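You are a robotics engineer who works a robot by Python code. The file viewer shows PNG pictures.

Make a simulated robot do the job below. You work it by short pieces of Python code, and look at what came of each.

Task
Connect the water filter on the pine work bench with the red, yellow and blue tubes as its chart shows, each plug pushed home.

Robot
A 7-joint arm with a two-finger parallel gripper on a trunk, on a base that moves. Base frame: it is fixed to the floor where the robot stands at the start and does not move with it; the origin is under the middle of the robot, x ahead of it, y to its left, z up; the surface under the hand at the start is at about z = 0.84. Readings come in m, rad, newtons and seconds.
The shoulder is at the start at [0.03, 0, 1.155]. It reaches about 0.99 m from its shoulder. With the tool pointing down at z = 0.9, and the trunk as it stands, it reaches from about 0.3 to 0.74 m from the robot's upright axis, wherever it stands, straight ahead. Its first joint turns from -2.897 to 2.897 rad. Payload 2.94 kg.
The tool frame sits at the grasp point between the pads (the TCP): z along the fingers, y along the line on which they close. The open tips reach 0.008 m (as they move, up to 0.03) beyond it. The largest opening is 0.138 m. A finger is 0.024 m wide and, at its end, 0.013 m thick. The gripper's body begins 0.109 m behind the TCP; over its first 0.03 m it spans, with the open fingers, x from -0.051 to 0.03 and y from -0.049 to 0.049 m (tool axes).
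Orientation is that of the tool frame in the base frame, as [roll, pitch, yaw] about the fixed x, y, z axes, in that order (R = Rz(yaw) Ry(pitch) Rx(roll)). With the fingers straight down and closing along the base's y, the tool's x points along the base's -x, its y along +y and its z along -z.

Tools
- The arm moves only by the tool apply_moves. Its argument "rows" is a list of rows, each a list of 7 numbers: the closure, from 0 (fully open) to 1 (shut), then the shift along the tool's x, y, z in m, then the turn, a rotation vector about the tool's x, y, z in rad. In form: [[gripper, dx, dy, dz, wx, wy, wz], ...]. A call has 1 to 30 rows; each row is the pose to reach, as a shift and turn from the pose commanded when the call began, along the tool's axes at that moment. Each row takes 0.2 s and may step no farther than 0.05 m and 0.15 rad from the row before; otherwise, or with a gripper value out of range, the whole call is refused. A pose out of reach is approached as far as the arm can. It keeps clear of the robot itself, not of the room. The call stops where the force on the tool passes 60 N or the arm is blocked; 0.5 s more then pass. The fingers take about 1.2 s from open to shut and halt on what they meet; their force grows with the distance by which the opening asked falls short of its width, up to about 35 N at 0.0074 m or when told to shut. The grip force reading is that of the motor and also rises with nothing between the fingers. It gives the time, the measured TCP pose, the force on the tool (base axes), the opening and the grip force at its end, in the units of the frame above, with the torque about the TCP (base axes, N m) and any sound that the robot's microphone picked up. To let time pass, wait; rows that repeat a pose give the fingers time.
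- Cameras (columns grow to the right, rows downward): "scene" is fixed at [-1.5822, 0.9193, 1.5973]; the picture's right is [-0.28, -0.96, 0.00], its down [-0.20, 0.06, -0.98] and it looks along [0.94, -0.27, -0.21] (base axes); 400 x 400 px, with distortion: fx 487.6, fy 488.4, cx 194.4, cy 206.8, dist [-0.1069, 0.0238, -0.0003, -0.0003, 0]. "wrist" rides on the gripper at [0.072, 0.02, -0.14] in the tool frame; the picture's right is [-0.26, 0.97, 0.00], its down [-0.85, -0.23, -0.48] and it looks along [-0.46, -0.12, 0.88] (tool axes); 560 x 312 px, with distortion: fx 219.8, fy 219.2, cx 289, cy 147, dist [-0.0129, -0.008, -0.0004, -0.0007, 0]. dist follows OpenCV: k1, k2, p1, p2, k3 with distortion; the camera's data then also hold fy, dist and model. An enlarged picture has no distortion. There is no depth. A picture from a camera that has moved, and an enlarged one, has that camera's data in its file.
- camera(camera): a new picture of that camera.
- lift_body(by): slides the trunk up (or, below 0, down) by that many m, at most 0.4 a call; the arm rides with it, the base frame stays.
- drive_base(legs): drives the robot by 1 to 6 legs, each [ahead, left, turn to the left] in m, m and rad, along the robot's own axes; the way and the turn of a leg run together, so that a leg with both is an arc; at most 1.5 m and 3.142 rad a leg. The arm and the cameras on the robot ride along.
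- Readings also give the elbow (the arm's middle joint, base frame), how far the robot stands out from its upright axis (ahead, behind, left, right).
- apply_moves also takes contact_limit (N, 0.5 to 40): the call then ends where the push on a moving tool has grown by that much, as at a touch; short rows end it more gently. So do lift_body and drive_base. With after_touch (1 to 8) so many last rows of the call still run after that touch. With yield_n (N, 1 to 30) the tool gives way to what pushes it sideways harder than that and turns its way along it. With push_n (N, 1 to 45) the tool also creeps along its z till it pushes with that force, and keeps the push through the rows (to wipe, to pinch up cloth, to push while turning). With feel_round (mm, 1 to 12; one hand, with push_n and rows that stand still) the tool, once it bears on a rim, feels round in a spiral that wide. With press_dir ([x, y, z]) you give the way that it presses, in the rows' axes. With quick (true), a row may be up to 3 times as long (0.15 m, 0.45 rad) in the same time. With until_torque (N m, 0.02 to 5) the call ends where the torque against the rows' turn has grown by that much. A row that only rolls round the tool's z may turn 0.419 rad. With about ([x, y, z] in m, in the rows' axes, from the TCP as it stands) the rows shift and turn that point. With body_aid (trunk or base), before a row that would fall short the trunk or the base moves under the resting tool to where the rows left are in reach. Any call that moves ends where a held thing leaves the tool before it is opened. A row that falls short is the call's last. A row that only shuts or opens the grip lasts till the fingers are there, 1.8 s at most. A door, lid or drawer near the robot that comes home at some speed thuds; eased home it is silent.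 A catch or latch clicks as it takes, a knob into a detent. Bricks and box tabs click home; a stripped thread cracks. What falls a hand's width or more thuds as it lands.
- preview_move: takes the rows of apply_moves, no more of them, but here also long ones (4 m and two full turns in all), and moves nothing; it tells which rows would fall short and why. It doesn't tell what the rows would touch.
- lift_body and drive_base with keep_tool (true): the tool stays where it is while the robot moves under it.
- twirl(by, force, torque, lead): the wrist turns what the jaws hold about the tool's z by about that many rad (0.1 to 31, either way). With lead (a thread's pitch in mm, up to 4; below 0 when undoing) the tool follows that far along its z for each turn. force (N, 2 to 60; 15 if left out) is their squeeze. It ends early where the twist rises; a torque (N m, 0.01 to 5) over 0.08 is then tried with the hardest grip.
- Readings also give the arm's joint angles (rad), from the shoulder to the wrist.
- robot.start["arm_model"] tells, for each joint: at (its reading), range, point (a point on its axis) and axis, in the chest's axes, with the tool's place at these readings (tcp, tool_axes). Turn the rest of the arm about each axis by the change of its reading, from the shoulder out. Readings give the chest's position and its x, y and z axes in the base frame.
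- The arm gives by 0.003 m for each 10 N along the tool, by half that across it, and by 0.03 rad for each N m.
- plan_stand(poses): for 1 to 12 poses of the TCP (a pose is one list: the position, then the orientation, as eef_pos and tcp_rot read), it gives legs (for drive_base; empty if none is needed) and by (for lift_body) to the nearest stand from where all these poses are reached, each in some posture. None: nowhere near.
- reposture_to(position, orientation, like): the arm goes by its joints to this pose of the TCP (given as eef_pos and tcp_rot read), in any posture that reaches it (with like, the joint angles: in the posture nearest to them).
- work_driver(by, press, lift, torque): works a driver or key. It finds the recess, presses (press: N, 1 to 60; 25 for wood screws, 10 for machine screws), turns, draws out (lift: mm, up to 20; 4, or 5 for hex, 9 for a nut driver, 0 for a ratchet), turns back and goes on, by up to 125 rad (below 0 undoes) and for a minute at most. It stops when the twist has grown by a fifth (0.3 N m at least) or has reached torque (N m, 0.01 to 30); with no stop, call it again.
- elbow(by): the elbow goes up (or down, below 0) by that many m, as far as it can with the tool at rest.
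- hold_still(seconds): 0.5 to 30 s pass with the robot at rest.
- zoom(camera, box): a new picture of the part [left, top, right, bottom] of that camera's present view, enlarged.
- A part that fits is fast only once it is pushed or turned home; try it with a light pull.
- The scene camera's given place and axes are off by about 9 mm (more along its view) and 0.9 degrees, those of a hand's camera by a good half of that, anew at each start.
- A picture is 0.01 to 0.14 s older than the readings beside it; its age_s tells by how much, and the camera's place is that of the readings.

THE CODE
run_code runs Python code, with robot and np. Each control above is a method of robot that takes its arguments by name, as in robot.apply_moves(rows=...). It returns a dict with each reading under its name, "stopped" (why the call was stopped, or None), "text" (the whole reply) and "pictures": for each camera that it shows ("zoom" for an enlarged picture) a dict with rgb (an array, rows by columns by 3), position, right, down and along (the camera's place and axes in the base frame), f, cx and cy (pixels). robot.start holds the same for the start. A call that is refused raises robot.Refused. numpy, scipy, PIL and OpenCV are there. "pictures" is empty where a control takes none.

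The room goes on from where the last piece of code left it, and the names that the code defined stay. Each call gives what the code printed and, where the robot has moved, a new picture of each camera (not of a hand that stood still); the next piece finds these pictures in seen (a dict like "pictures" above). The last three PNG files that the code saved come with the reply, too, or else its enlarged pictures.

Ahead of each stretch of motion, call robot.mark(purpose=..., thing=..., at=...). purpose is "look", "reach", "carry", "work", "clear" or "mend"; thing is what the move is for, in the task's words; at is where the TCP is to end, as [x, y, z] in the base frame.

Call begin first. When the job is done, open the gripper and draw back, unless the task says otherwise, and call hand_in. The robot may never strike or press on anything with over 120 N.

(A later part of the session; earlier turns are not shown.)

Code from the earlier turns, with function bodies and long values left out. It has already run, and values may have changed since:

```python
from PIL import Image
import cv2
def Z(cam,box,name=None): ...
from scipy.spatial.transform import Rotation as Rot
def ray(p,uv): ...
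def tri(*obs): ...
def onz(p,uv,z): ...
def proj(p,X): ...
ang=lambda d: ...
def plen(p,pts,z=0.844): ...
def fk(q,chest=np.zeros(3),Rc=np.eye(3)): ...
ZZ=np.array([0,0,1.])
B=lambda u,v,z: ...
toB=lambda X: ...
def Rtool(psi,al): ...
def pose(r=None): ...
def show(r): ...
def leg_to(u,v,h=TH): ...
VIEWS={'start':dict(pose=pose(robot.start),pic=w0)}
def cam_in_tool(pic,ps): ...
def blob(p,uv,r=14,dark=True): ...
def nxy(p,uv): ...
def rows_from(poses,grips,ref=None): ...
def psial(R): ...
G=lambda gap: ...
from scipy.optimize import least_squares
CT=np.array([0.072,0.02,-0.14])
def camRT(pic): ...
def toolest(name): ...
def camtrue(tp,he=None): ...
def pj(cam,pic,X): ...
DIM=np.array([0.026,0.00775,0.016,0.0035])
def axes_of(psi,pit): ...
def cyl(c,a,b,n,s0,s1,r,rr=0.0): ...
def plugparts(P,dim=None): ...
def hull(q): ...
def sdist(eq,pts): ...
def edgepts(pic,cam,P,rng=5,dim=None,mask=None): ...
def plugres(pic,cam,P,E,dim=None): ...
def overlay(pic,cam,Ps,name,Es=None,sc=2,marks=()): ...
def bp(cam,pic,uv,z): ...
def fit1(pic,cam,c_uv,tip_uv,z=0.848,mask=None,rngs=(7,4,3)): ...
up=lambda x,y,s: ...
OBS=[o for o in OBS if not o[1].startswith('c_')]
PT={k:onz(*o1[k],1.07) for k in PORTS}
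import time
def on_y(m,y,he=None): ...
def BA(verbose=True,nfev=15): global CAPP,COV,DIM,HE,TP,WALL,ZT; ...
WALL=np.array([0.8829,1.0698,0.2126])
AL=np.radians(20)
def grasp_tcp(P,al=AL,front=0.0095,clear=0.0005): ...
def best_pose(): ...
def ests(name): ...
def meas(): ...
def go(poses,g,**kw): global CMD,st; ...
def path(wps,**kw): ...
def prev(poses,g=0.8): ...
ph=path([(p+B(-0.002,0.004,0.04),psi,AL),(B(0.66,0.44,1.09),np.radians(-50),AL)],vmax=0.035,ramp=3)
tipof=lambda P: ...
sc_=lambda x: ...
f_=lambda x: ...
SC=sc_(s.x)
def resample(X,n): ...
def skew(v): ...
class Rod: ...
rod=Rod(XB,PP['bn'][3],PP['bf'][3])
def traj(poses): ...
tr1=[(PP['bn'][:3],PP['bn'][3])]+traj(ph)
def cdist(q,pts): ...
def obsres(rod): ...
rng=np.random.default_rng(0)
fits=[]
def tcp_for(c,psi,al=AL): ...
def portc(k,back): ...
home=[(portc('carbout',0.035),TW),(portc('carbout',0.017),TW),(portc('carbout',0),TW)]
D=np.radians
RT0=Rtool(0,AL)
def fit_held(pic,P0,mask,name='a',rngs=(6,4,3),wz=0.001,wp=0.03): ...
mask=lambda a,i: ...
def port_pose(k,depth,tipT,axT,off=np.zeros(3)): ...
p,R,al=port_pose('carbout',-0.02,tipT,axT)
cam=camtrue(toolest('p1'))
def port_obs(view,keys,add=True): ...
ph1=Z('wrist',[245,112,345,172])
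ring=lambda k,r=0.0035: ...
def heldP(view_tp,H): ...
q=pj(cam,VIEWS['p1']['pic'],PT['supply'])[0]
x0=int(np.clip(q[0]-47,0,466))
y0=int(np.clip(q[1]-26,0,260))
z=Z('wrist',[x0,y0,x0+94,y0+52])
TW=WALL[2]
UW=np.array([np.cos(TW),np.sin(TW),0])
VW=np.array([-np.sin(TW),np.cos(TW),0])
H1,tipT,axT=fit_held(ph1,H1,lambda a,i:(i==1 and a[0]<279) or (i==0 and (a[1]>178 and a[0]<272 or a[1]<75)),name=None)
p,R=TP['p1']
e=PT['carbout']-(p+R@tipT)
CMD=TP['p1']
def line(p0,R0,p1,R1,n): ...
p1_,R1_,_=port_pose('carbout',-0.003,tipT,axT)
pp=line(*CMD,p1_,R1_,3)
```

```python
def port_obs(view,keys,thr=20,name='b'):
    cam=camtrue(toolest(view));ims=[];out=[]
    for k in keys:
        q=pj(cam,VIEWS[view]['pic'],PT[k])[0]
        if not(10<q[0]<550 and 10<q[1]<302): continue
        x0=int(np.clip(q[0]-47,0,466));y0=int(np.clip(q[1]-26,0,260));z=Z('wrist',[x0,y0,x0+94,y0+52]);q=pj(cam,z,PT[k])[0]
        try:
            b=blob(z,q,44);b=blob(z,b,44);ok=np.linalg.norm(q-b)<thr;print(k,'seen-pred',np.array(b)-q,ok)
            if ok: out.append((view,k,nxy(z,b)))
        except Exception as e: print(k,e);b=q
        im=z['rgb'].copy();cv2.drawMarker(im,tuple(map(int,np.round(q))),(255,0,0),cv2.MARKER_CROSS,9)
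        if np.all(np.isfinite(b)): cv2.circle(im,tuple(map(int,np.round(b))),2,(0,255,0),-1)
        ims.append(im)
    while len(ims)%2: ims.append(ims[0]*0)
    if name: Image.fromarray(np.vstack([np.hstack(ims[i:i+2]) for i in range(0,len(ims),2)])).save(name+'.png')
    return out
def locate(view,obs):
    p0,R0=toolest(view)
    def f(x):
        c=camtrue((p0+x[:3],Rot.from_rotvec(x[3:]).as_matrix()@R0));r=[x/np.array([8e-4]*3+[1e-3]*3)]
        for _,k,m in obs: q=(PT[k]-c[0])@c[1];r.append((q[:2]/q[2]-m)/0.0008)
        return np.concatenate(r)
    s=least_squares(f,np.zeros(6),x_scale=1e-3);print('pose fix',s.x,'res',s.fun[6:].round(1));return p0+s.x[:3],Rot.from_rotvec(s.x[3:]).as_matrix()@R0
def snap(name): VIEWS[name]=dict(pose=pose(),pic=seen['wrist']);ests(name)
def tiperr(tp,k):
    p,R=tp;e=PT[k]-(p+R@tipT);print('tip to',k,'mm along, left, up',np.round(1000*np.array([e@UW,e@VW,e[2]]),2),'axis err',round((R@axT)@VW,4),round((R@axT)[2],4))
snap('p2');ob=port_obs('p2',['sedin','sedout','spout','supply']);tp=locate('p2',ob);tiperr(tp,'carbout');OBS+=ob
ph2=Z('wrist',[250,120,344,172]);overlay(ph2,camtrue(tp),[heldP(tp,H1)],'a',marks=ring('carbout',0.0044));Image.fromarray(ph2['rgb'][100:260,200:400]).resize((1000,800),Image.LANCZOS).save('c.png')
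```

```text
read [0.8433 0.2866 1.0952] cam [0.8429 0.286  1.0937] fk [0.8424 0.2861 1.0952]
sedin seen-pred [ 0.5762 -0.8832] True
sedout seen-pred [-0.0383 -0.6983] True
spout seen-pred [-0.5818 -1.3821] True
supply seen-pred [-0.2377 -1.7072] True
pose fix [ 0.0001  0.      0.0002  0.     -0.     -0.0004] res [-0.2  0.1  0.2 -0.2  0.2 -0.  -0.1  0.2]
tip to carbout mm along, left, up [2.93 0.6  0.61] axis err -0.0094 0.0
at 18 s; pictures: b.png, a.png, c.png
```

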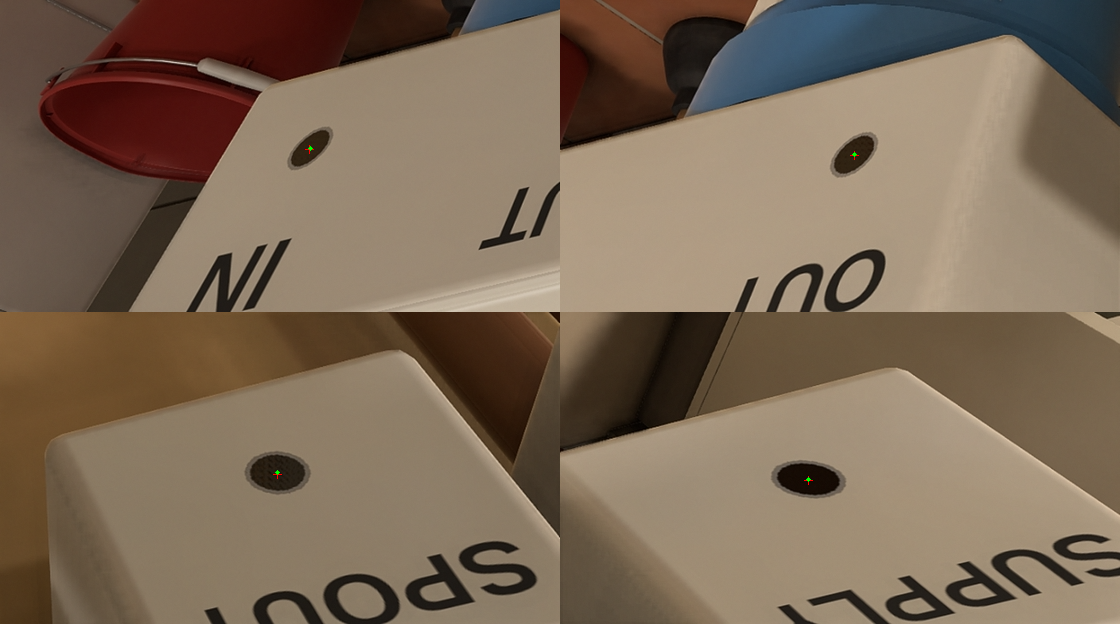

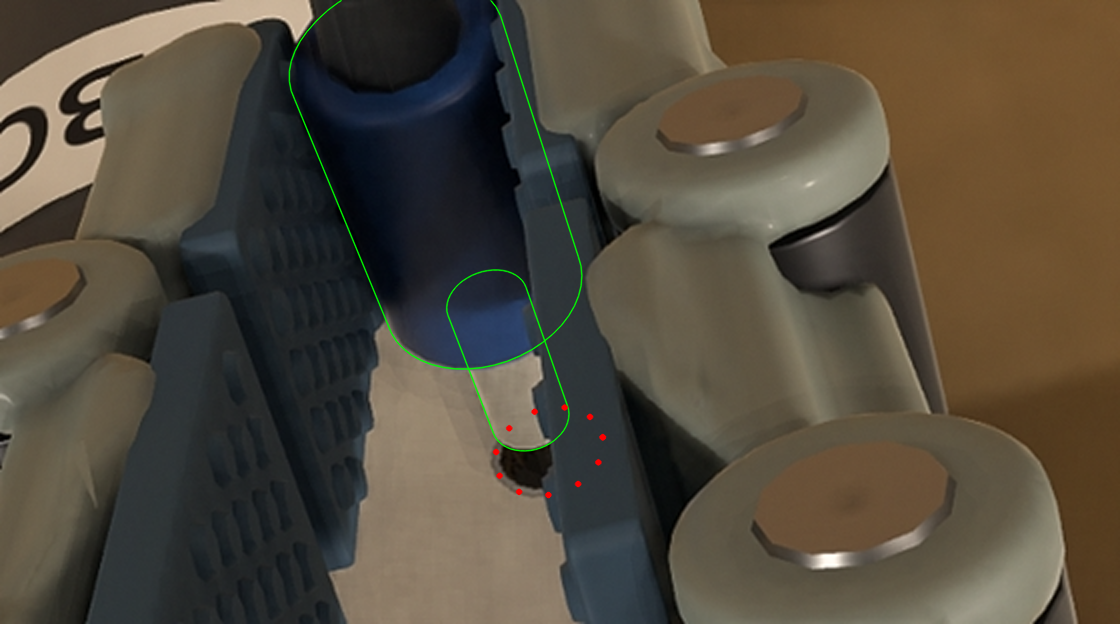

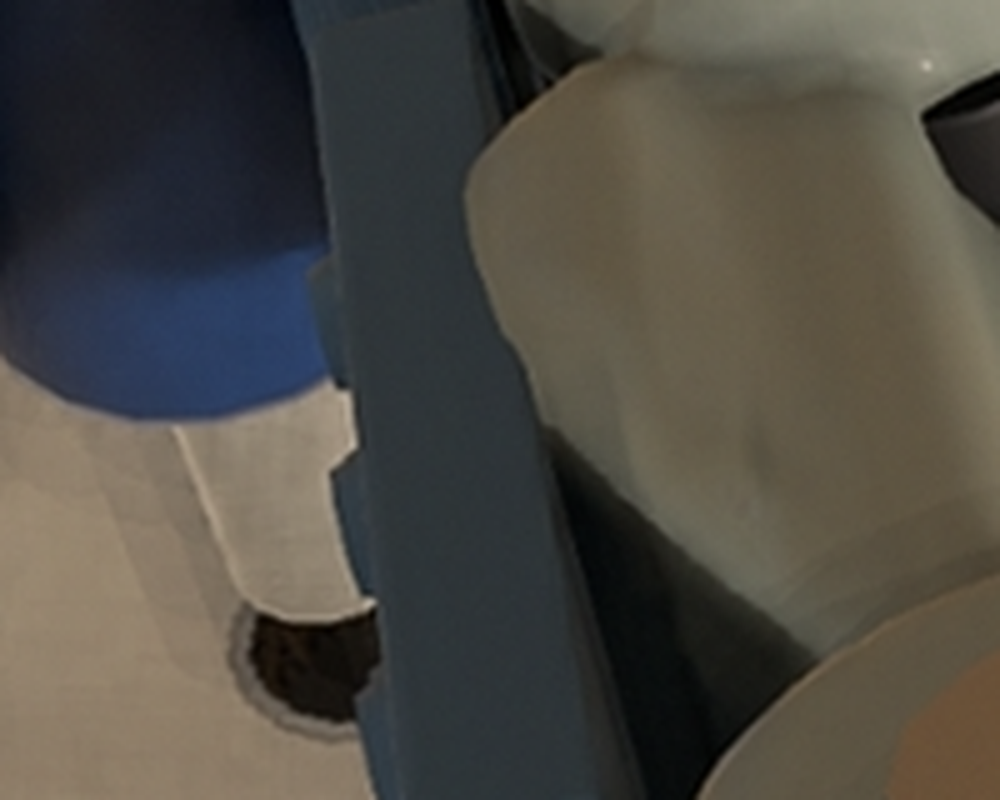

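```python
CMD=tp
pp=[port_pose('carbout',d,tipT,axT,off=-0.0002*VW)[:2] for d in (-0.0015,0.001,0.004,0.007,0.010,0.013,0.0165)]
r=go(pp,1.0,contact_limit=8);tiperr(meas(),'carbout')
```

```text
t 20.2 stopped stopped in row 7: the force on the tool changed by as much as was asked; the commanded pose now lies on the row's line, as far along as the tool got | pos [0.7734 0.4692 1.0953] uvz [0.8581 0.2862 1.0953] rot [-3.138, 0.331, -2.923] 
  F [-1.2, -0.6, 0.0] T [-0.01, 0.0, 0.02] gap 0.0149 grip 34.8 
  q [-0.028, 0.817, -0.04, 0.918, 0.028, 1.075, -0.003] base [0.035, 0.3001, 0.216] trunk [-0.375, 0.079]
  meas-aim uvz [-0.0049 -0.      0.0002] rot [-0.0051  0.0076  0.0025]
   ["stopped in row 7: the force on the tool changed by as much as was asked; the commanded pose now lies on the row's line, as far along as the tool got"]
tip to carbout mm along, left, up [-11.42   0.27   0.17] axis err -0.0032 -0.0085
at 20 s; pictures: scene, wrist
```

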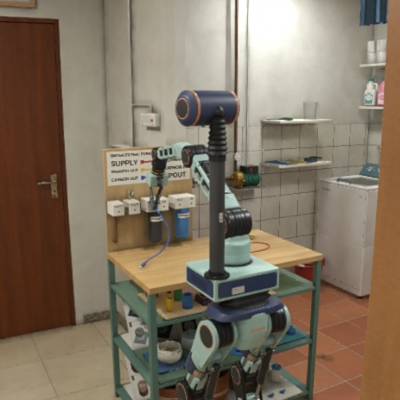

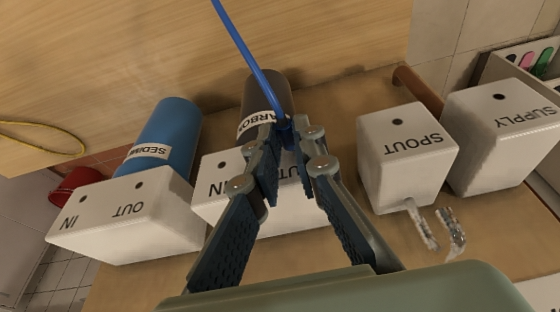

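```python
def depth(k):
    p,R=meas();return float((p+R@tipT-PT[k])@UW)
d0=depth('carbout');pa,Ra,_=port_pose('carbout',d0,tipT,axT,off=-0.0002*VW);CMD=(pa,Ra)
pp=[(pa+UW*s,Ra) for s in np.arange(1,9)*0.0015]
r=go(pp,1.0,contact_limit=25);tiperr(meas(),'carbout')
```

```text
t 22.1 stopped None | pos [0.7772 0.4698 1.0956] uvz [0.862  0.2859 1.0956] rot [-3.136, 0.325, -2.921] 
  F [-14.6, -2.9, -0.5] T [-0.05, 0.28, 0.03] gap 0.0149 grip 34.6 
  q [-0.026, 0.853, -0.04, 0.852, 0.028, 1.112, -0.003] base [0.0348, 0.3, 0.218] trunk [-0.375, 0.079]
  meas-aim uvz [-0.0072 -0.0005  0.001 ] rot [-0.0083  0.013   0.0039]
   ['heard: snap']
tip to carbout mm along, left, up [-15.89   0.7   -0.41] axis err -0.0018 -0.0145
at 22 s; pictures: scene, wrist
```

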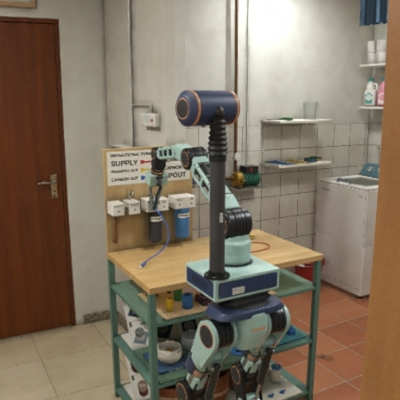

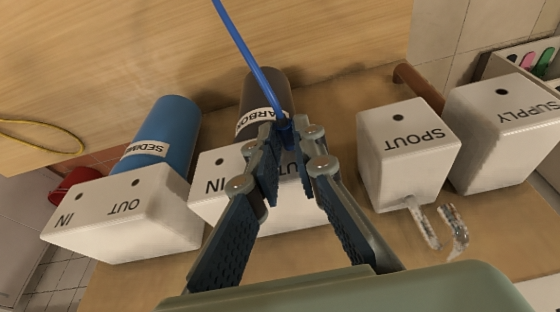

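```python
snap('p3');zq=Z('wrist',[250,120,344,172]);Image.fromarray(zq['rgb']).resize((1120,624),Image.LANCZOS).save('a.png')
home1=port_pose('carbout',0.0157,tipT,axT,off=-0.0002*VW)[:2]
pp=[(home1[0]+UW*s,home1[1]) for s in (0.003,-0.001,-0.003,-0.003,-0.003)]
r=go(pp,1.0);tiperr(meas(),'carbout')
zq2=Z('wrist',[250,120,344,172]);Image.fromarray(zq2['rgb']).resize((1120,624),Image.LANCZOS).save('b.png')
sc4=Z('scene',[115,180,205,280]);Image.fromarray(sc4['rgb']).resize((1000,1000),Image.LANCZOS).save('c.png')
```

```text
read [0.862  0.2859 1.0956] cam [0.863  0.2861 1.0955] fk [0.8628 0.286  1.0968]
t 23.1 stopped None | pos [0.7767 0.4697 1.0952] uvz [0.8615 0.286  1.0952] rot [-3.139, 0.349, -2.923] 
  F [7.2, 2.1, -3.1] T [0.06, -0.1, 0.03] gap 0.0149 grip 34.9 
  q [-0.028, 0.812, -0.04, 0.932, 0.026, 1.049, -0.003] base [0.035, 0.3001, 0.216] trunk [-0.375, 0.079]
  meas-aim uvz [ 0.0025 -0.0007  0.0001] rot [-0.0003 -0.0098  0.0028]
   ['mean force: [7.16, 1.89, -2.31]']
tip to carbout mm along, left, up [-15.4    0.79  -0.53] axis err -0.0028 0.0095
at 23 s; pictures: scene, wrist, a.png, b.png, c.png
```

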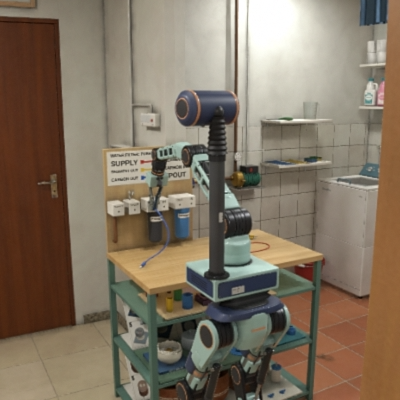

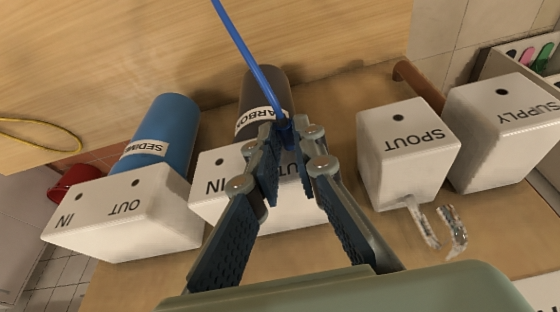

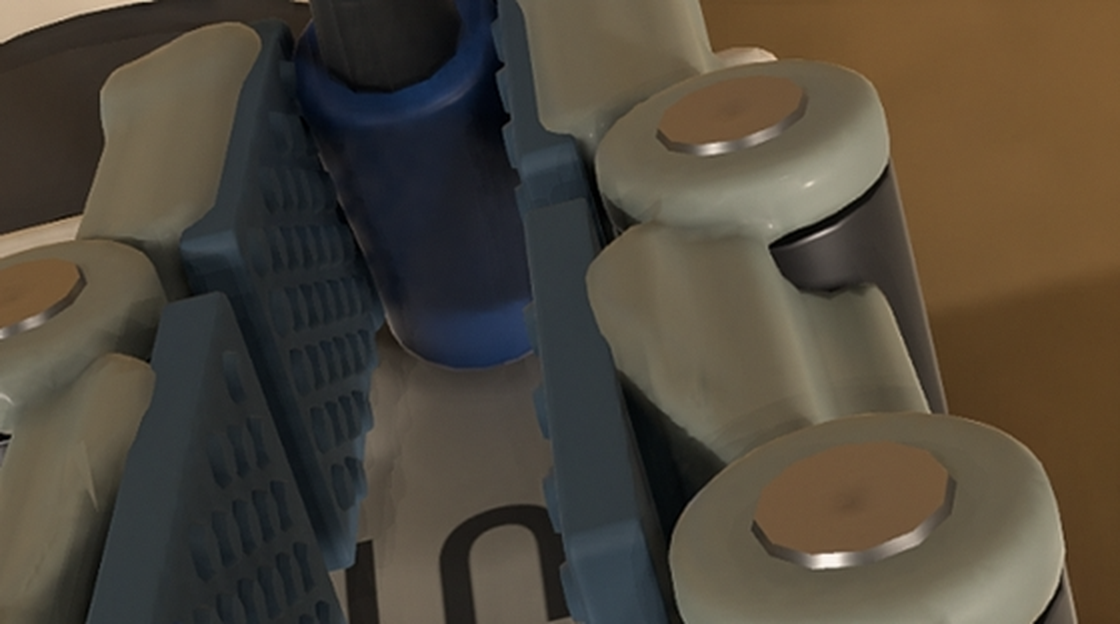

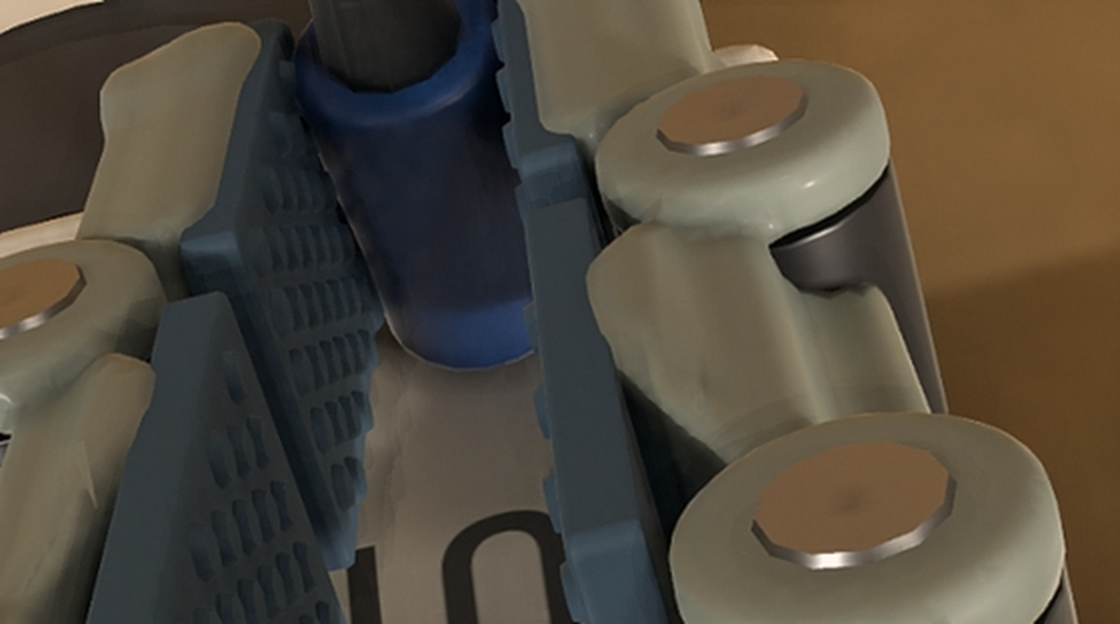

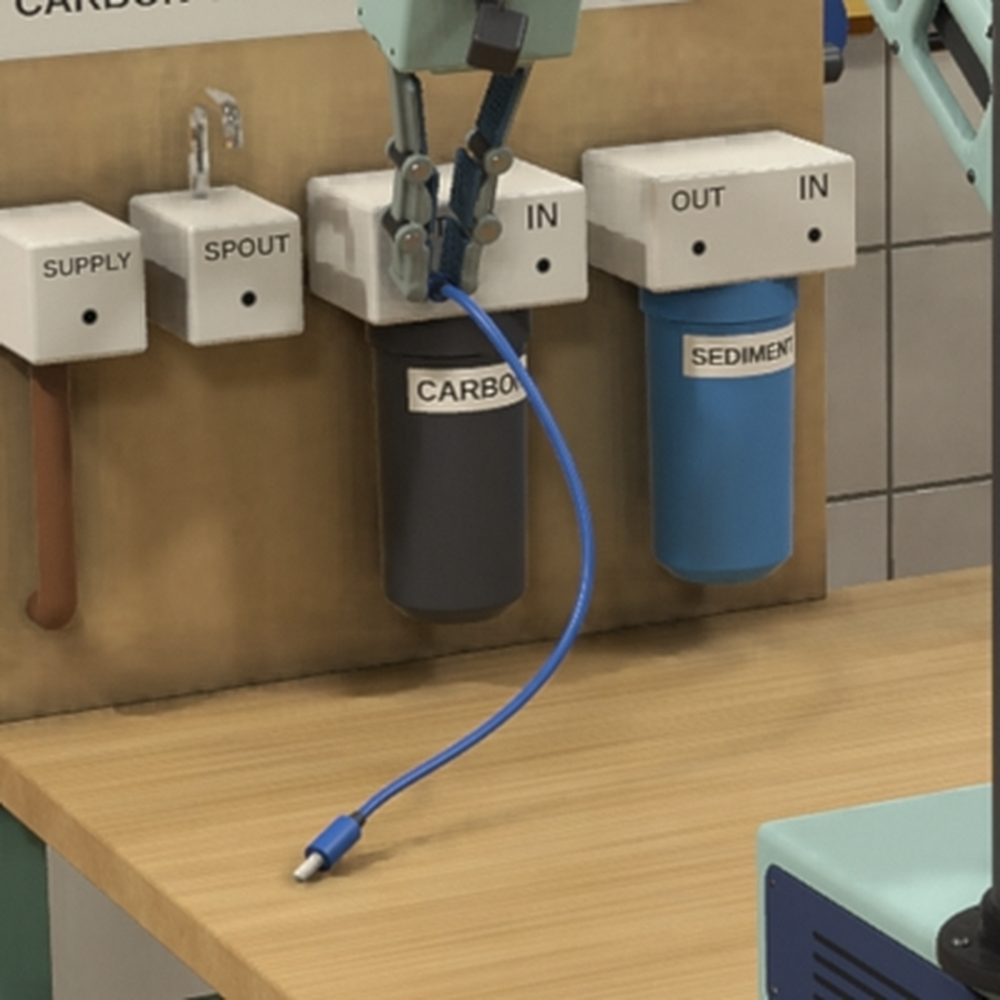

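```python
sc5=Z('scene',[125,238,191,280]);tip=bp(SC,sc4,up(298,876,2.5),0.8425);print('tip',toB(tip))
tr2=[tr1[-1]]+traj(path([(tcp_for(B(0.69,0.41,1.165),D(-15)),D(-15),AL),(port_pose('carbout',-0.06,tipT,axT)[0]+0.008*VW+[0,0,0.008],TW,al),(port_pose('carbout',-0.02,tipT,axT)[0],TW,al)],vmax=0.03,start=ph[-1]))+home[1:]
scp2=np.array([(445,290),(480,318),(520,375),(555,440),(580,505),(589,560),(578,625),(545,675),(490,725),(420,773),(362,815)])/2.5
def obsres2(rod):
    X=np.r_[[rod.c-0.021*axes_of(rod.psi,0)[0]],rod.x[:rod.n]]
    return np.r_[cdist(pj(SC,sc4,X),scp2)*2.3/sc4['f'],2*(pj(SC,sc4,rod.x[-1])[0]-up(298,876,2.5))*2.3/sc4['f'],2*(pj(SC,sc4,rod.x[-3])[0]-up(351,824,2.5))*2.3/sc4['f']]
fits2=[];t0=time.time();best=dict(fits[0][1])
def trial(pr):
    rod.set(**pr).reset(*tr1[0]).follow(tr1);e1=np.mean(obsres(rod)**2);rod.follow(tr2);return np.sqrt(e1+np.mean(obsres2(rod)**2)),pr,rod.plug(),rod.x.copy()
fits2=[trial(f[1]) for f in fits[:4]]
while time.time()-t0<50:
    fits2.sort(key=lambda f:f[0]);b=fits2[0][1]
    pr={k:v*np.exp(rng.normal()*{'Lg':.04,'mp':.25,'gam':.08,'tw':.2,'mu':.15}[k]) for k,v in b.items()};pr['gam']=min(pr['gam'],1);fits2.append(trial(pr))
fits2.sort(key=lambda f:f[0])
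for e,pr,pl,x in fits2[:4]: print(round(e,4),{k:round(v,3) for k,v in pr.items()},pl,toB(x[-1]))
overlay(sc4,SC,[],'a',marks=fits2[0][3]);Image.fromarray(sc5['rgb']).resize((1000,1000),Image.LANCZOS).save('b.png')
```

```text
tip [0.6775 0.4455 0.8425]
0.1658 {'Lg': np.float64(0.104), 'mp': np.float64(11.566), 'gam': np.float64(0.638), 'tw': np.float64(0.49), 'mu': np.float64(0.433)} [  0.7599   0.2861   0.8271 -52.5482  -8.17  ] [0.7767 0.2641 0.8231]
0.167 {'Lg': np.float64(0.097), 'mp': np.float64(9.641), 'gam': np.float64(0.704), 'tw': np.float64(0.52), 'mu': np.float64(0.432)} [  0.7603   0.2855   0.8299 -52.5427  -6.1754] [0.7773 0.2634 0.8269]
0.1674 {'Lg': np.float64(0.105), 'mp': np.float64(9.767), 'gam': np.float64(0.699), 'tw': np.float64(0.336), 'mu': np.float64(0.419)} [  0.7578   0.2888   0.8297 -51.589   -7.1028] [0.7751 0.267  0.8262]
0.1695 {'Lg': np.float64(0.107), 'mp': np.float64(8.277), 'gam': np.float64(0.657), 'tw': np.float64(0.635), 'mu': np.float64(0.464)} [  0.7584   0.2871   0.8319 -51.2628  -6.651 ] [0.7758 0.2654 0.8286]
at 23 s; pictures: a.png, b.png
```

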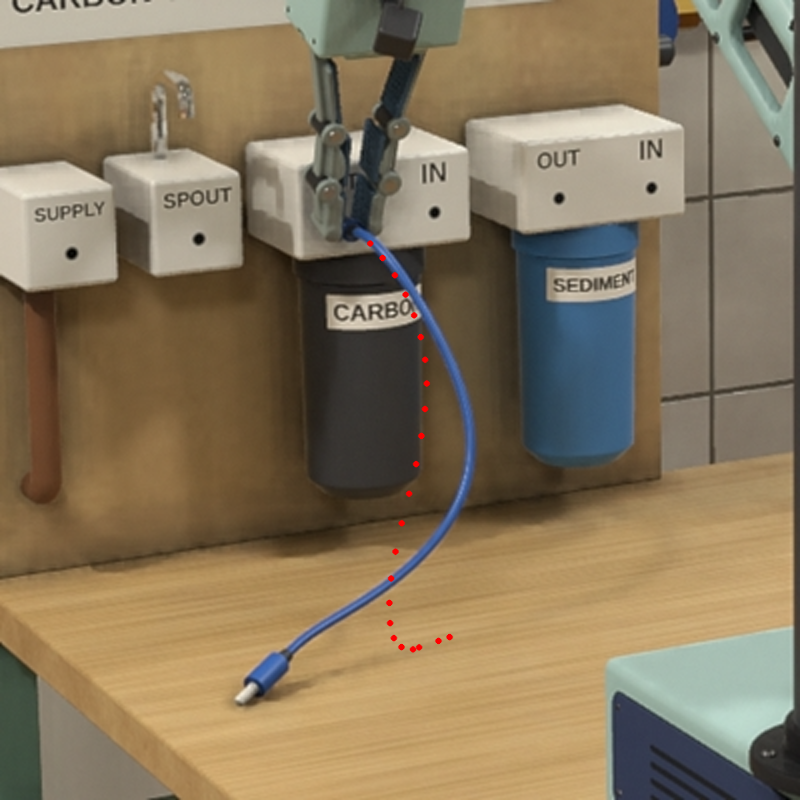

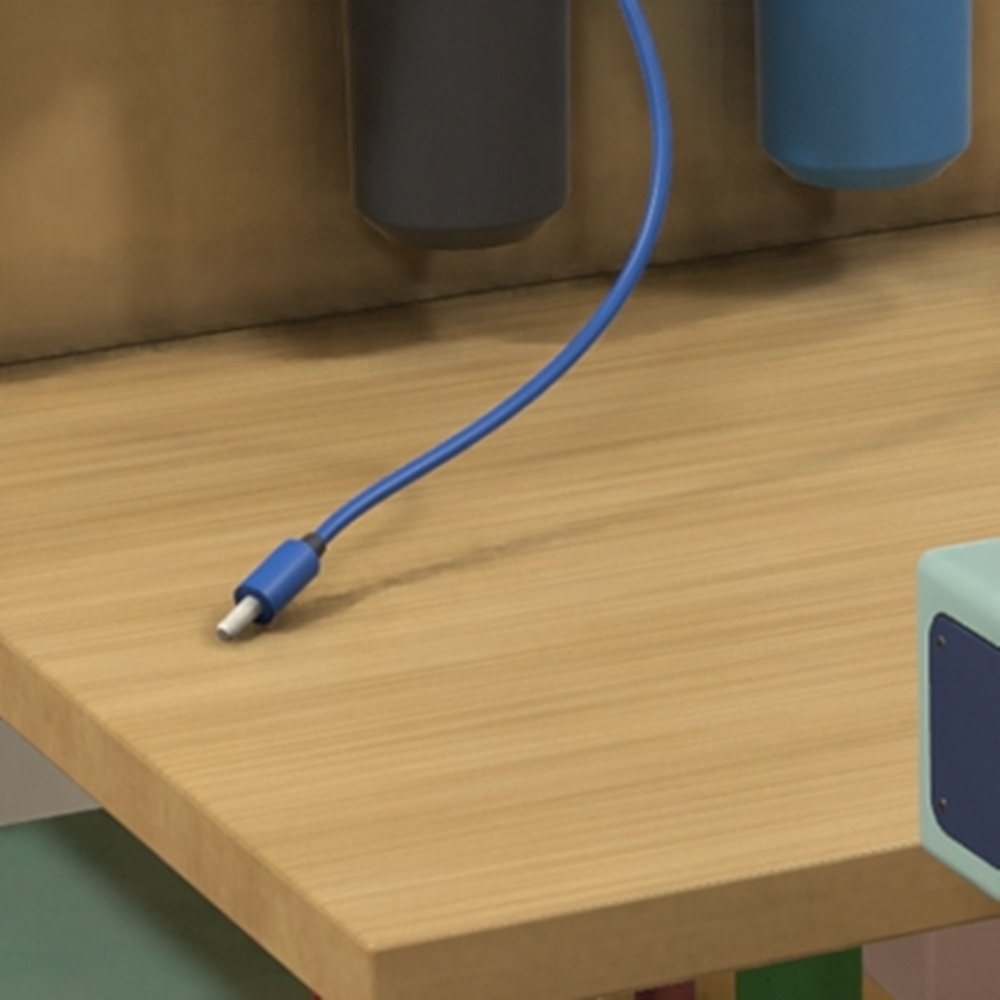

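```python
cam=camtrue(TP['c1']);t0=time.time()
fits2=[trial(f[1]) for f in fits[:4]]
while time.time()-t0<45:
    fits2.sort(key=lambda f:f[0]);b=fits2[0][1]
    pr={k:float(v*np.exp(rng.normal()*{'Lg':.04,'mp':.25,'gam':.08,'tw':.2,'mu':.15}[k])) for k,v in b.items()};pr['gam']=min(pr['gam'],1);fits2.append(trial(pr))
fits2.sort(key=lambda f:f[0])
for e,pr,pl,x in fits2[:4]: print(round(e,4),{k:round(v,3) for k,v in pr.items()},pl,toB(x[-1]))
ZT=0.8397
def lowest(P):
    a=abs(P[4]);return min(P[2]-(DIM[0]/2+DIM[2]-0.0006)*np.sin(a)-(DIM[3])*np.cos(a),P[2]-(DIM[0]/2-0.0006)*np.sin(a)-DIM[1]*np.cos(a))
def fitN(views,P0,rngs=(6,4,3),touch=0.0005,name='a',masks=None):
    P=P0.copy();masks=masks or [None]*len(views)
    for rg in rngs:
        Es=[edgepts(pic,c,P,rg,mask=m) for (pic,c,w),m in zip(views,masks)]
        s=least_squares(lambda x:np.r_[np.concatenate([plugres(pic,c,x,E)/w for (pic,c,w),E in zip(views,Es)]),(lowest(x)-ZT)/touch],P,loss='soft_l1',f_scale=0.7,x_scale=[1e-3]*3+[.02]*2);P=s.x
    sd=np.sqrt(np.diag(np.linalg.inv(s.jac.T@s.jac)))
    print('plug',toB(P[:3]),'heading,pitch',np.degrees(P[3:]),'lowest',round(lowest(P),4),'sd',sd,[round(float(np.median(np.abs(plugres(pic,c,P,E)))),2) for (pic,c,w),E in zip(views,Es)])
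    for (pic,c,w),E,n in zip(views,Es,'abc'[ 'abc'.index(name):]): overlay(pic,c,[P],n,[E])
    return P
def init_from(pic,c,tip_uv,back_uv,psi0,pit0=-0.4):
    f=lambda x:np.r_[pj(c,pic,tipof(x))[0]-tip_uv,pj(c,pic,x[:3]-0.021*axes_of(x[3],x[4])[0])[0]-back_uv,(lowest(x)-ZT)/0.0003,(x[3]-psi0)/1,(x[4]-pit0)/1]
    return least_squares(f,np.r_[bp(c,pic,tip_uv,0.85),psi0,pit0],x_scale=[1e-3]*3+[.02]*2).x
P0=init_from(sc5,SC,up(223,632,2.5),up(318,540,2.5),D(130));print(toB(P0[:3]),np.degrees(P0[3:]))
PB2=fitN([(sc5,SC,2)],P0,rngs=(3,3))
overlay(sc4,SC,[],'b',marks=fits2[0][3])
```

```text
0.0084 {'Lg': 0.115, 'mp': 0.192, 'gam': 1, 'tw': 1.137, 'mu': 0.649} [  0.7042   0.4207   0.8537 113.3335 -25.2191] [0.6941 0.4439 0.8418]
0.0085 {'Lg': 0.114, 'mp': 0.209, 'gam': 0.992, 'tw': 0.968, 'mu': 0.57} [  0.7021   0.42     0.8532 114.6362 -24.2373] [0.6915 0.4432 0.8417]
0.0086 {'Lg': 0.114, 'mp': 0.196, 'gam': 0.998, 'tw': 1.003, 'mu': 0.614} [  0.7027   0.4205   0.8533 114.5339 -24.372 ] [0.6921 0.4437 0.8418]
0.0088 {'Lg': 0.121, 'mp': 0.21, 'gam': 1, 'tw': 1.363, 'mu': 0.842} [  0.696    0.4193   0.8548 114.6542 -27.6354] [0.6857 0.4418 0.8418]
[0.6892 0.4224 0.8519] [130.5954 -19.4593]
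plug [0.6937 0.4213 0.8496] heading,pitch [138.3563 -11.8062] lowest 0.8397 sd [0.0018 0.0008 0.0006 0.0438 0.0404] [0.41]
at 23 s; pictures: a.png, b.png
```

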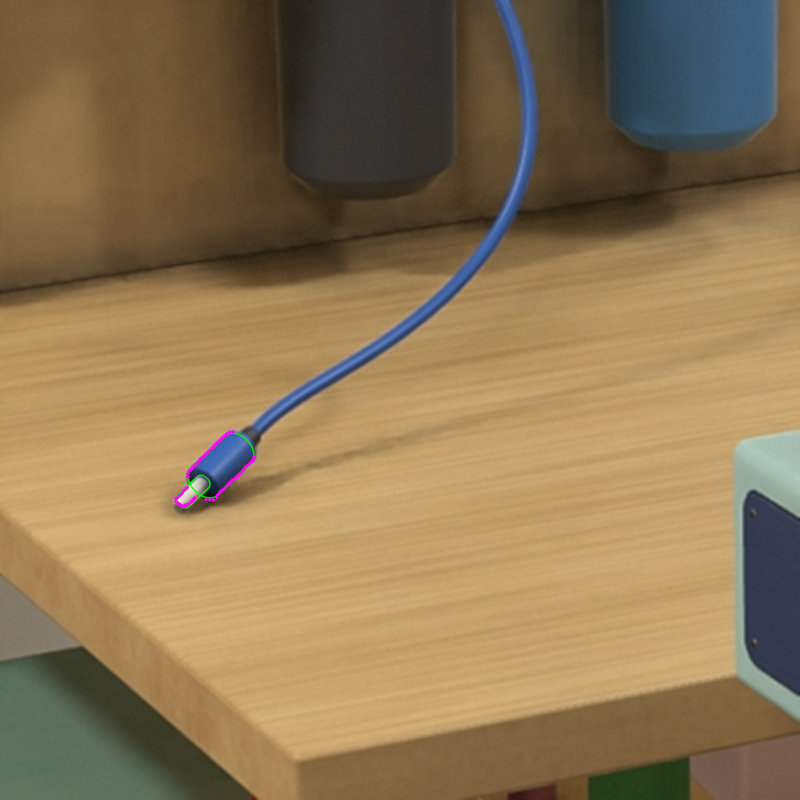

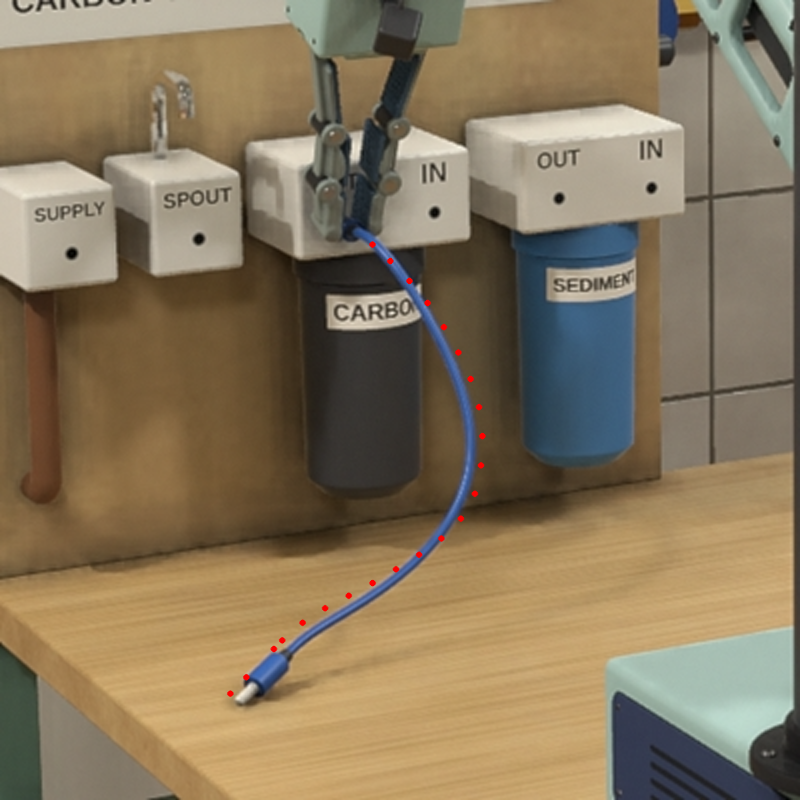

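```python
RODP=fits2[0][1];ZTIP=0.0298
def grasp_pose(P,rel=D(20),front=0.0095,clear=0.001,maxdeep=0.010):
    al=rel+P[4];R=Rtool(P[3],al);a,b,n=axes_of(P[3],P[4])
    best=None
    for deep in np.arange(-0.002,maxdeep+1e-6,0.0002):
        # the plug's centre lies 'deep' behind the tip's edge
        zc=ZTIP-deep;aT=R.T@a
        xc=(front-(-0.012*aT[0]+deep*aT[2]))/(-aT[0])   # centre's x in the tool
        t=P[:3]-R@np.array([xc,0,zc]);low=min((t+R@np.array([x,0,ZTIP]))[2] for x in (-.012,.012))
        if low>=ZT+clear or best is None: best=(t,R,al,np.array([xc,0,zc]),low)
    return best
Pg=np.r_[B(0.692,0.4215,0.851),D(135),D(-15)];tg,Rg,alg,cT,low=grasp_pose(Pg);print(toB(tg),np.degrees(alg),cT,low,Rg.T@axes_of(*Pg[3:])[0]@(np.array([-.012,0,ZTIP])-cT))
def release_rows(h,gap=0.030):
    p,R=h;return [(p,R),(p,R)],[G(gap)]*2
hp=home1[0];hov=tg+[0,0,0.055]
pp=path([(hp-home1[1][:,2]*0.035,TW,al),(B(0.76,0.36,1.125),D(55),D(14)),(hov+[0,0,0.05],D(130),alg),(hov,D(135),alg)],start=home1,vmax=0.035,ramp=3);print(len(pp));prev(pp+[(tg,Rg)])
for p,R in pp: print(toB(p+R@[0,0,0.03]),toB(p+R@CT),np.degrees(psial(R)).round())
```

```text
[0.6957 0.4157 0.8715] 5.000000000000001 [-0.0051  0.      0.021 ] 0.8407437118247894 0.0095
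22
every row is in reach
[0.8689 0.2861 1.0777] [0.7446 0.3071 1.214 ] [12. 19.]
[0.8619 0.2862 1.0988] [0.7375 0.3073 1.2351] [12. 19.]
[0.8356 0.3005 1.0996] [0.7115 0.3101 1.2373] [18. 19.]
[0.8191 0.3146 1.099 ] [0.6968 0.3098 1.2387] [24. 18.]
[0.8051 0.3276 1.0985] [0.6863 0.3091 1.2399] [31. 17.]
[0.7925 0.3397 1.0978] [0.6787 0.3082 1.2411] [38. 16.]
[0.7809 0.3509 1.0972] [0.6735 0.3072 1.2422] [45. 15.]
[0.7702 0.3608 1.0964] [0.6704 0.306  1.2431] [52. 14.]
[0.7606 0.3687 1.095 ] [0.6695 0.3041 1.2434] [58. 14.]
[0.7516 0.3758 1.0913] [0.6702 0.3028 1.2414] [65. 13.]
[0.743  0.3824 1.0854] [0.6721 0.3024 1.2372] [72. 12.]
[0.7349 0.3886 1.0776] [0.675  0.303  1.2311] [79. 11.]
[0.7273 0.3943 1.0679] [0.6787 0.3047 1.2232] [86. 10.]
[0.7201 0.3995 1.0565] [0.683  0.3074 1.2134] [92.  9.]
[0.7135 0.4044 1.0433] [0.6877 0.311  1.2017] [99.  8.]
[0.7076 0.4087 1.0279] [0.6928 0.3154 1.1878] [106.   7.]
[0.7023 0.4125 1.0101] [0.6984 0.3204 1.1713] [113.   6.]
[0.698  0.4157 0.989 ] [0.7045 0.3255 1.1513] [120.   6.]
[0.6951 0.4177 0.963 ] [0.7117 0.3302 1.1259] [127.   5.]
[0.6944 0.4179 0.9301] [0.7194 0.3327 1.0932] [132.   5.]
[0.6943 0.4179 0.9078] [0.7222 0.3336 1.0708] [134.   5.]
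[0.6943 0.4179 0.8966] [0.7235 0.334  1.0597] [135.   5.]
at 23 s; pictures: scene, wrist
```

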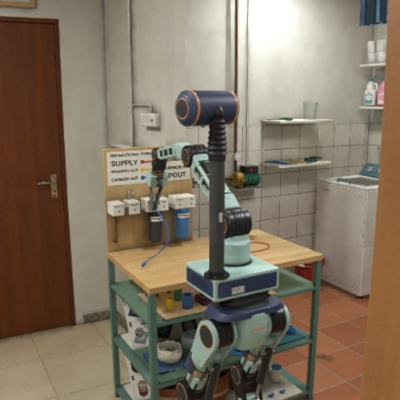

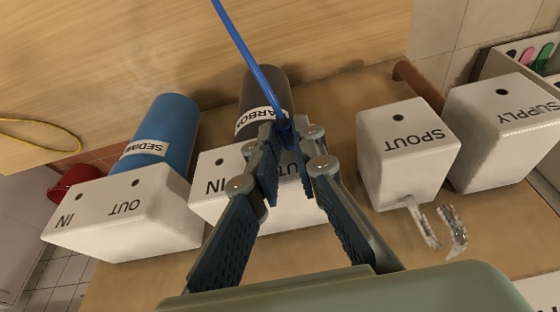

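```python
def release(h,thing,gap=0.030,up_=0.035):
    p,R=h;e=p-R[:,2]*up_
    robot.mark(purpose='clear',thing=thing,at=list(map(float,e)))
    return go([(p,R),(p,R),(p,R),(p-R[:,2]*up_*0.35,R),(e,R)],[1.0,G(gap),G(gap),G(gap),G(gap)])
release(home1,'first plug of the blue tube')
robot.mark(purpose='reach',thing='second plug of the blue tube',at=list(map(float,tg)))
pp=path([(B(0.76,0.36,1.125),D(55),D(14)),(hov+[0,0,0.05],D(130),alg),(hov,D(135),alg)],vmax=0.035,wmax=0.135,ramp=3)
r=go(pp+[pp[-1]],G(0.034))
```

```text
t 24.8 stopped None | pos [0.7666 0.4681 1.1289] uvz [0.8513 0.2866 1.1289] rot [3.141, 0.342, -2.925] 
  F [0.9, -0.2, -1.1] T [0.0, 0.03, 0.01] gap 0.0298 grip 0.1 
  q [-0.028, 0.773, -0.038, 0.901, 0.028, 1.126, -0.003] base [0.0349, 0.3001, 0.216] trunk [-0.375, 0.079]
  meas-aim uvz [0.0015 0.0009 0.0013] rot [ 0.0011 -0.0023  0.0019]
t 29.3 stopped None | pos [0.5854 0.5589 0.9281] uvz [0.6947 0.4153 0.9281] rot [3.139, 0.086, -0.782] 
  F [0.8, 0.4, 0.1] T [0.01, 0.01, -0.03] gap 0.0337 grip 0.1 
  q [0.065, 0.846, 0.414, 1.4, -0.272, 0.988, -1.763] base [0.0349, 0.3, 0.216] trunk [-0.375, 0.079]
  meas-aim uvz [-0.0005 -0.0006  0.0016] rot [-0.0027  0.0009  0.0036]
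at 29 s; pictures: scene, wrist
```

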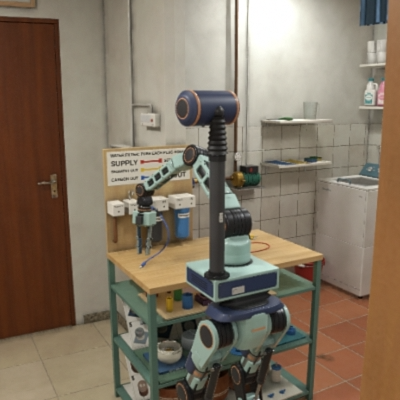

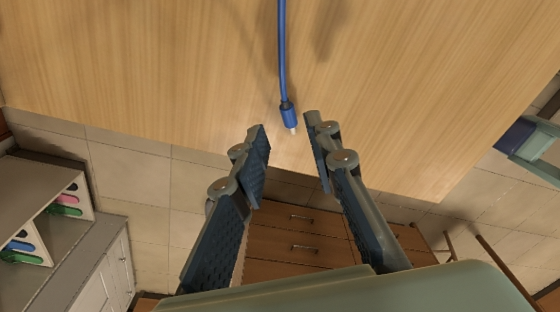

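```python
snap('h2');camh=camtrue(toolest('h2'))
zb=Z('wrist',[243,90,337,142]);sb2=Z('scene',[115,222,181,288])
P0=init_from(zb,camh,pj(camh,zb,bp(camh,seen['wrist']|{'f':219.8},(294,132),0.843))[0],pj(camh,zb,bp(camh,seen['wrist'],(284.5,97.5),0.856))[0],D(135),D(-15));print(toB(P0[:3]),np.degrees(P0[3:]))
PB2=fitN([(zb,camh,1.5)],P0,rngs=(8,5,3),touch=0.001)
overlay(sb2,SC,[PB2],'b',sc=3)
```

```text
read [0.6947 0.4153 0.9281] cam [0.6956 0.4141 0.9284] fk [0.6957 0.4148 0.9281]
[0.6881 0.4211 0.8506] [132.6507 -16.5272]
plug [0.6879 0.4227 0.8509] heading,pitch [132.1906 -18.017 ] lowest 0.8394 sd [0.0002 0.0003 0.0009 0.0035 0.0117] [0.37]
at 29 s; pictures: a.png, b.png
```

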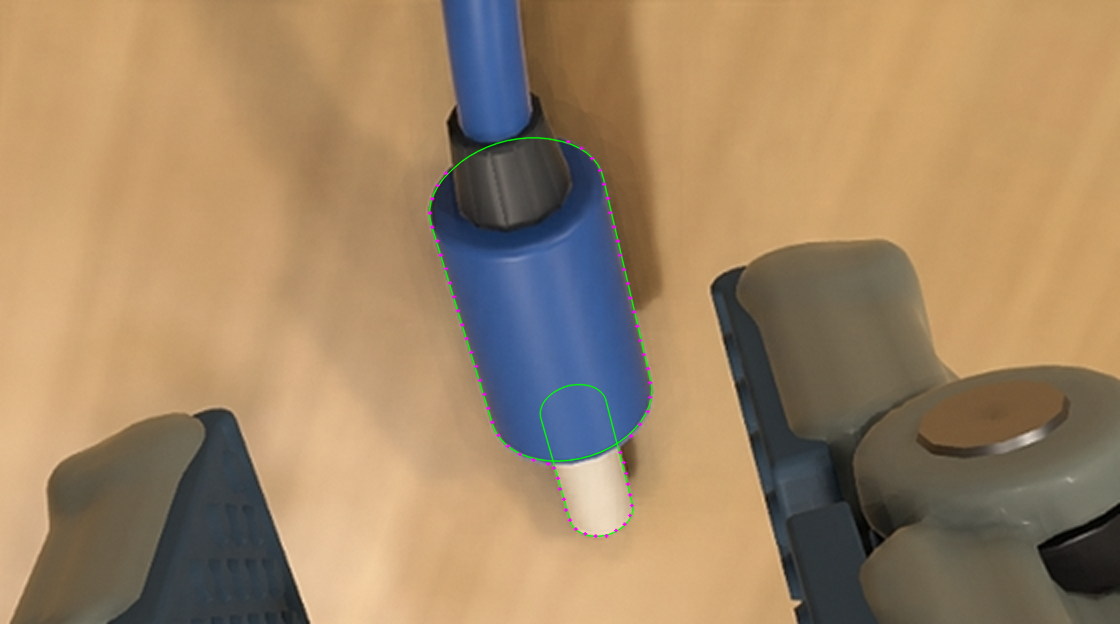

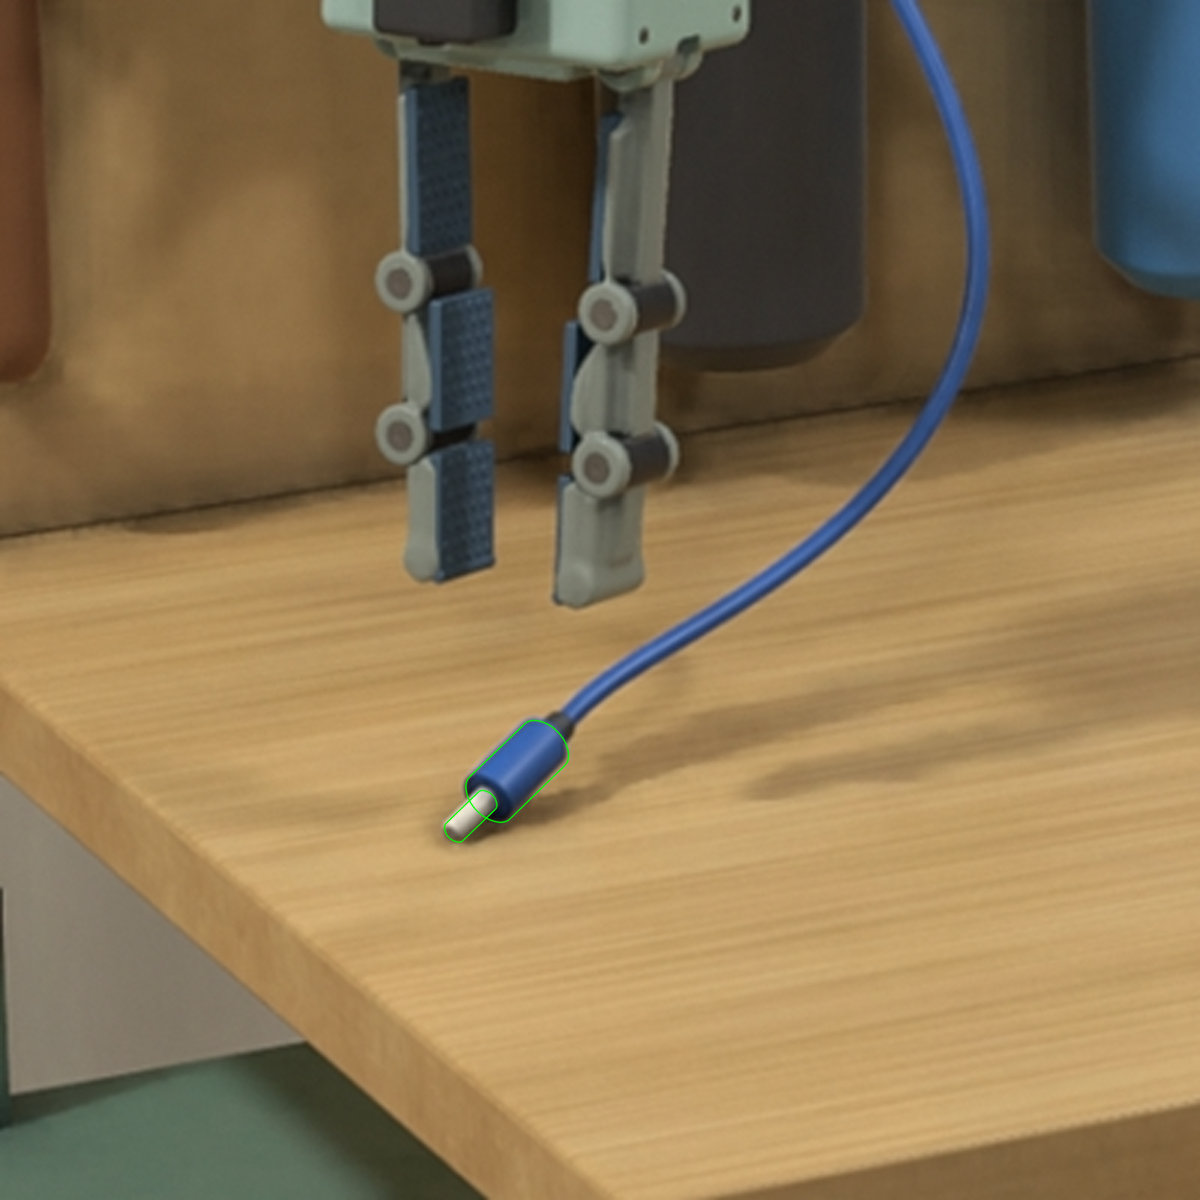

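```python
tg,Rg,alg,cT,low=grasp_pose(PB2,rel=D(21),clear=0.001);print(toB(tg),np.degrees(alg),cT,low)
robot.mark(purpose='reach',thing='second plug of the blue tube',at=list(map(float,tg)))
pp=path([(tg+[0,0,0.025],PB2[3],alg),(tg,PB2[3],alg)],vmax=0.02,ramp=3)
r=go(pp+[pp[-1]],G(0.034));snap('g2')
zg=Z('wrist',[245,108,345,166]);camg=camtrue(toolest('g2'));PB2b=fitN([(zg,camg,1.5)],PB2,rngs=(8,5,3),touch=0.001)
p,R=toolest('g2');print('in tool',R.T@(PB2b[:3]-p),R.T@axes_of(*PB2b[3:])[0])
```

```text
[0.6911 0.4171 0.8712] 2.9829947991363217 [-0.0054  0.      0.0206] 0.840833908313337
t 30.7 stopped None | pos [0.5826 0.5573 0.8734] uvz [0.6916 0.4144 0.8734] rot [3.139, 0.049, -0.83] 
  F [-0.2, -0.7, 0.2] T [0.03, 0.04, -0.03] gap 0.0337 grip 0.1 
  q [0.021, 0.915, 0.361, 1.438, -0.312, 0.864, -1.679] base [0.0349, 0.3001, 0.216] trunk [-0.375, 0.079]
  meas-aim uvz [ 0.0011 -0.0022  0.0016] rot [-0.004  -0.0001  0.0046]
read [0.6916 0.4144 0.8734] cam [0.6956 0.4141 0.9284] fk [0.6928 0.4154 0.8721]
plug [0.6878 0.423  0.85  ] heading,pitch [138.4603 -14.2397] lowest 0.8397 sd [0.0004 0.0006 0.0011 0.0093 0.0459] [1.47]
in tool [-0.0061  0.0001  0.0516] [-0.9432  0.0533  0.328 ]
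at 31 s; pictures: scene, wrist, a.png
```

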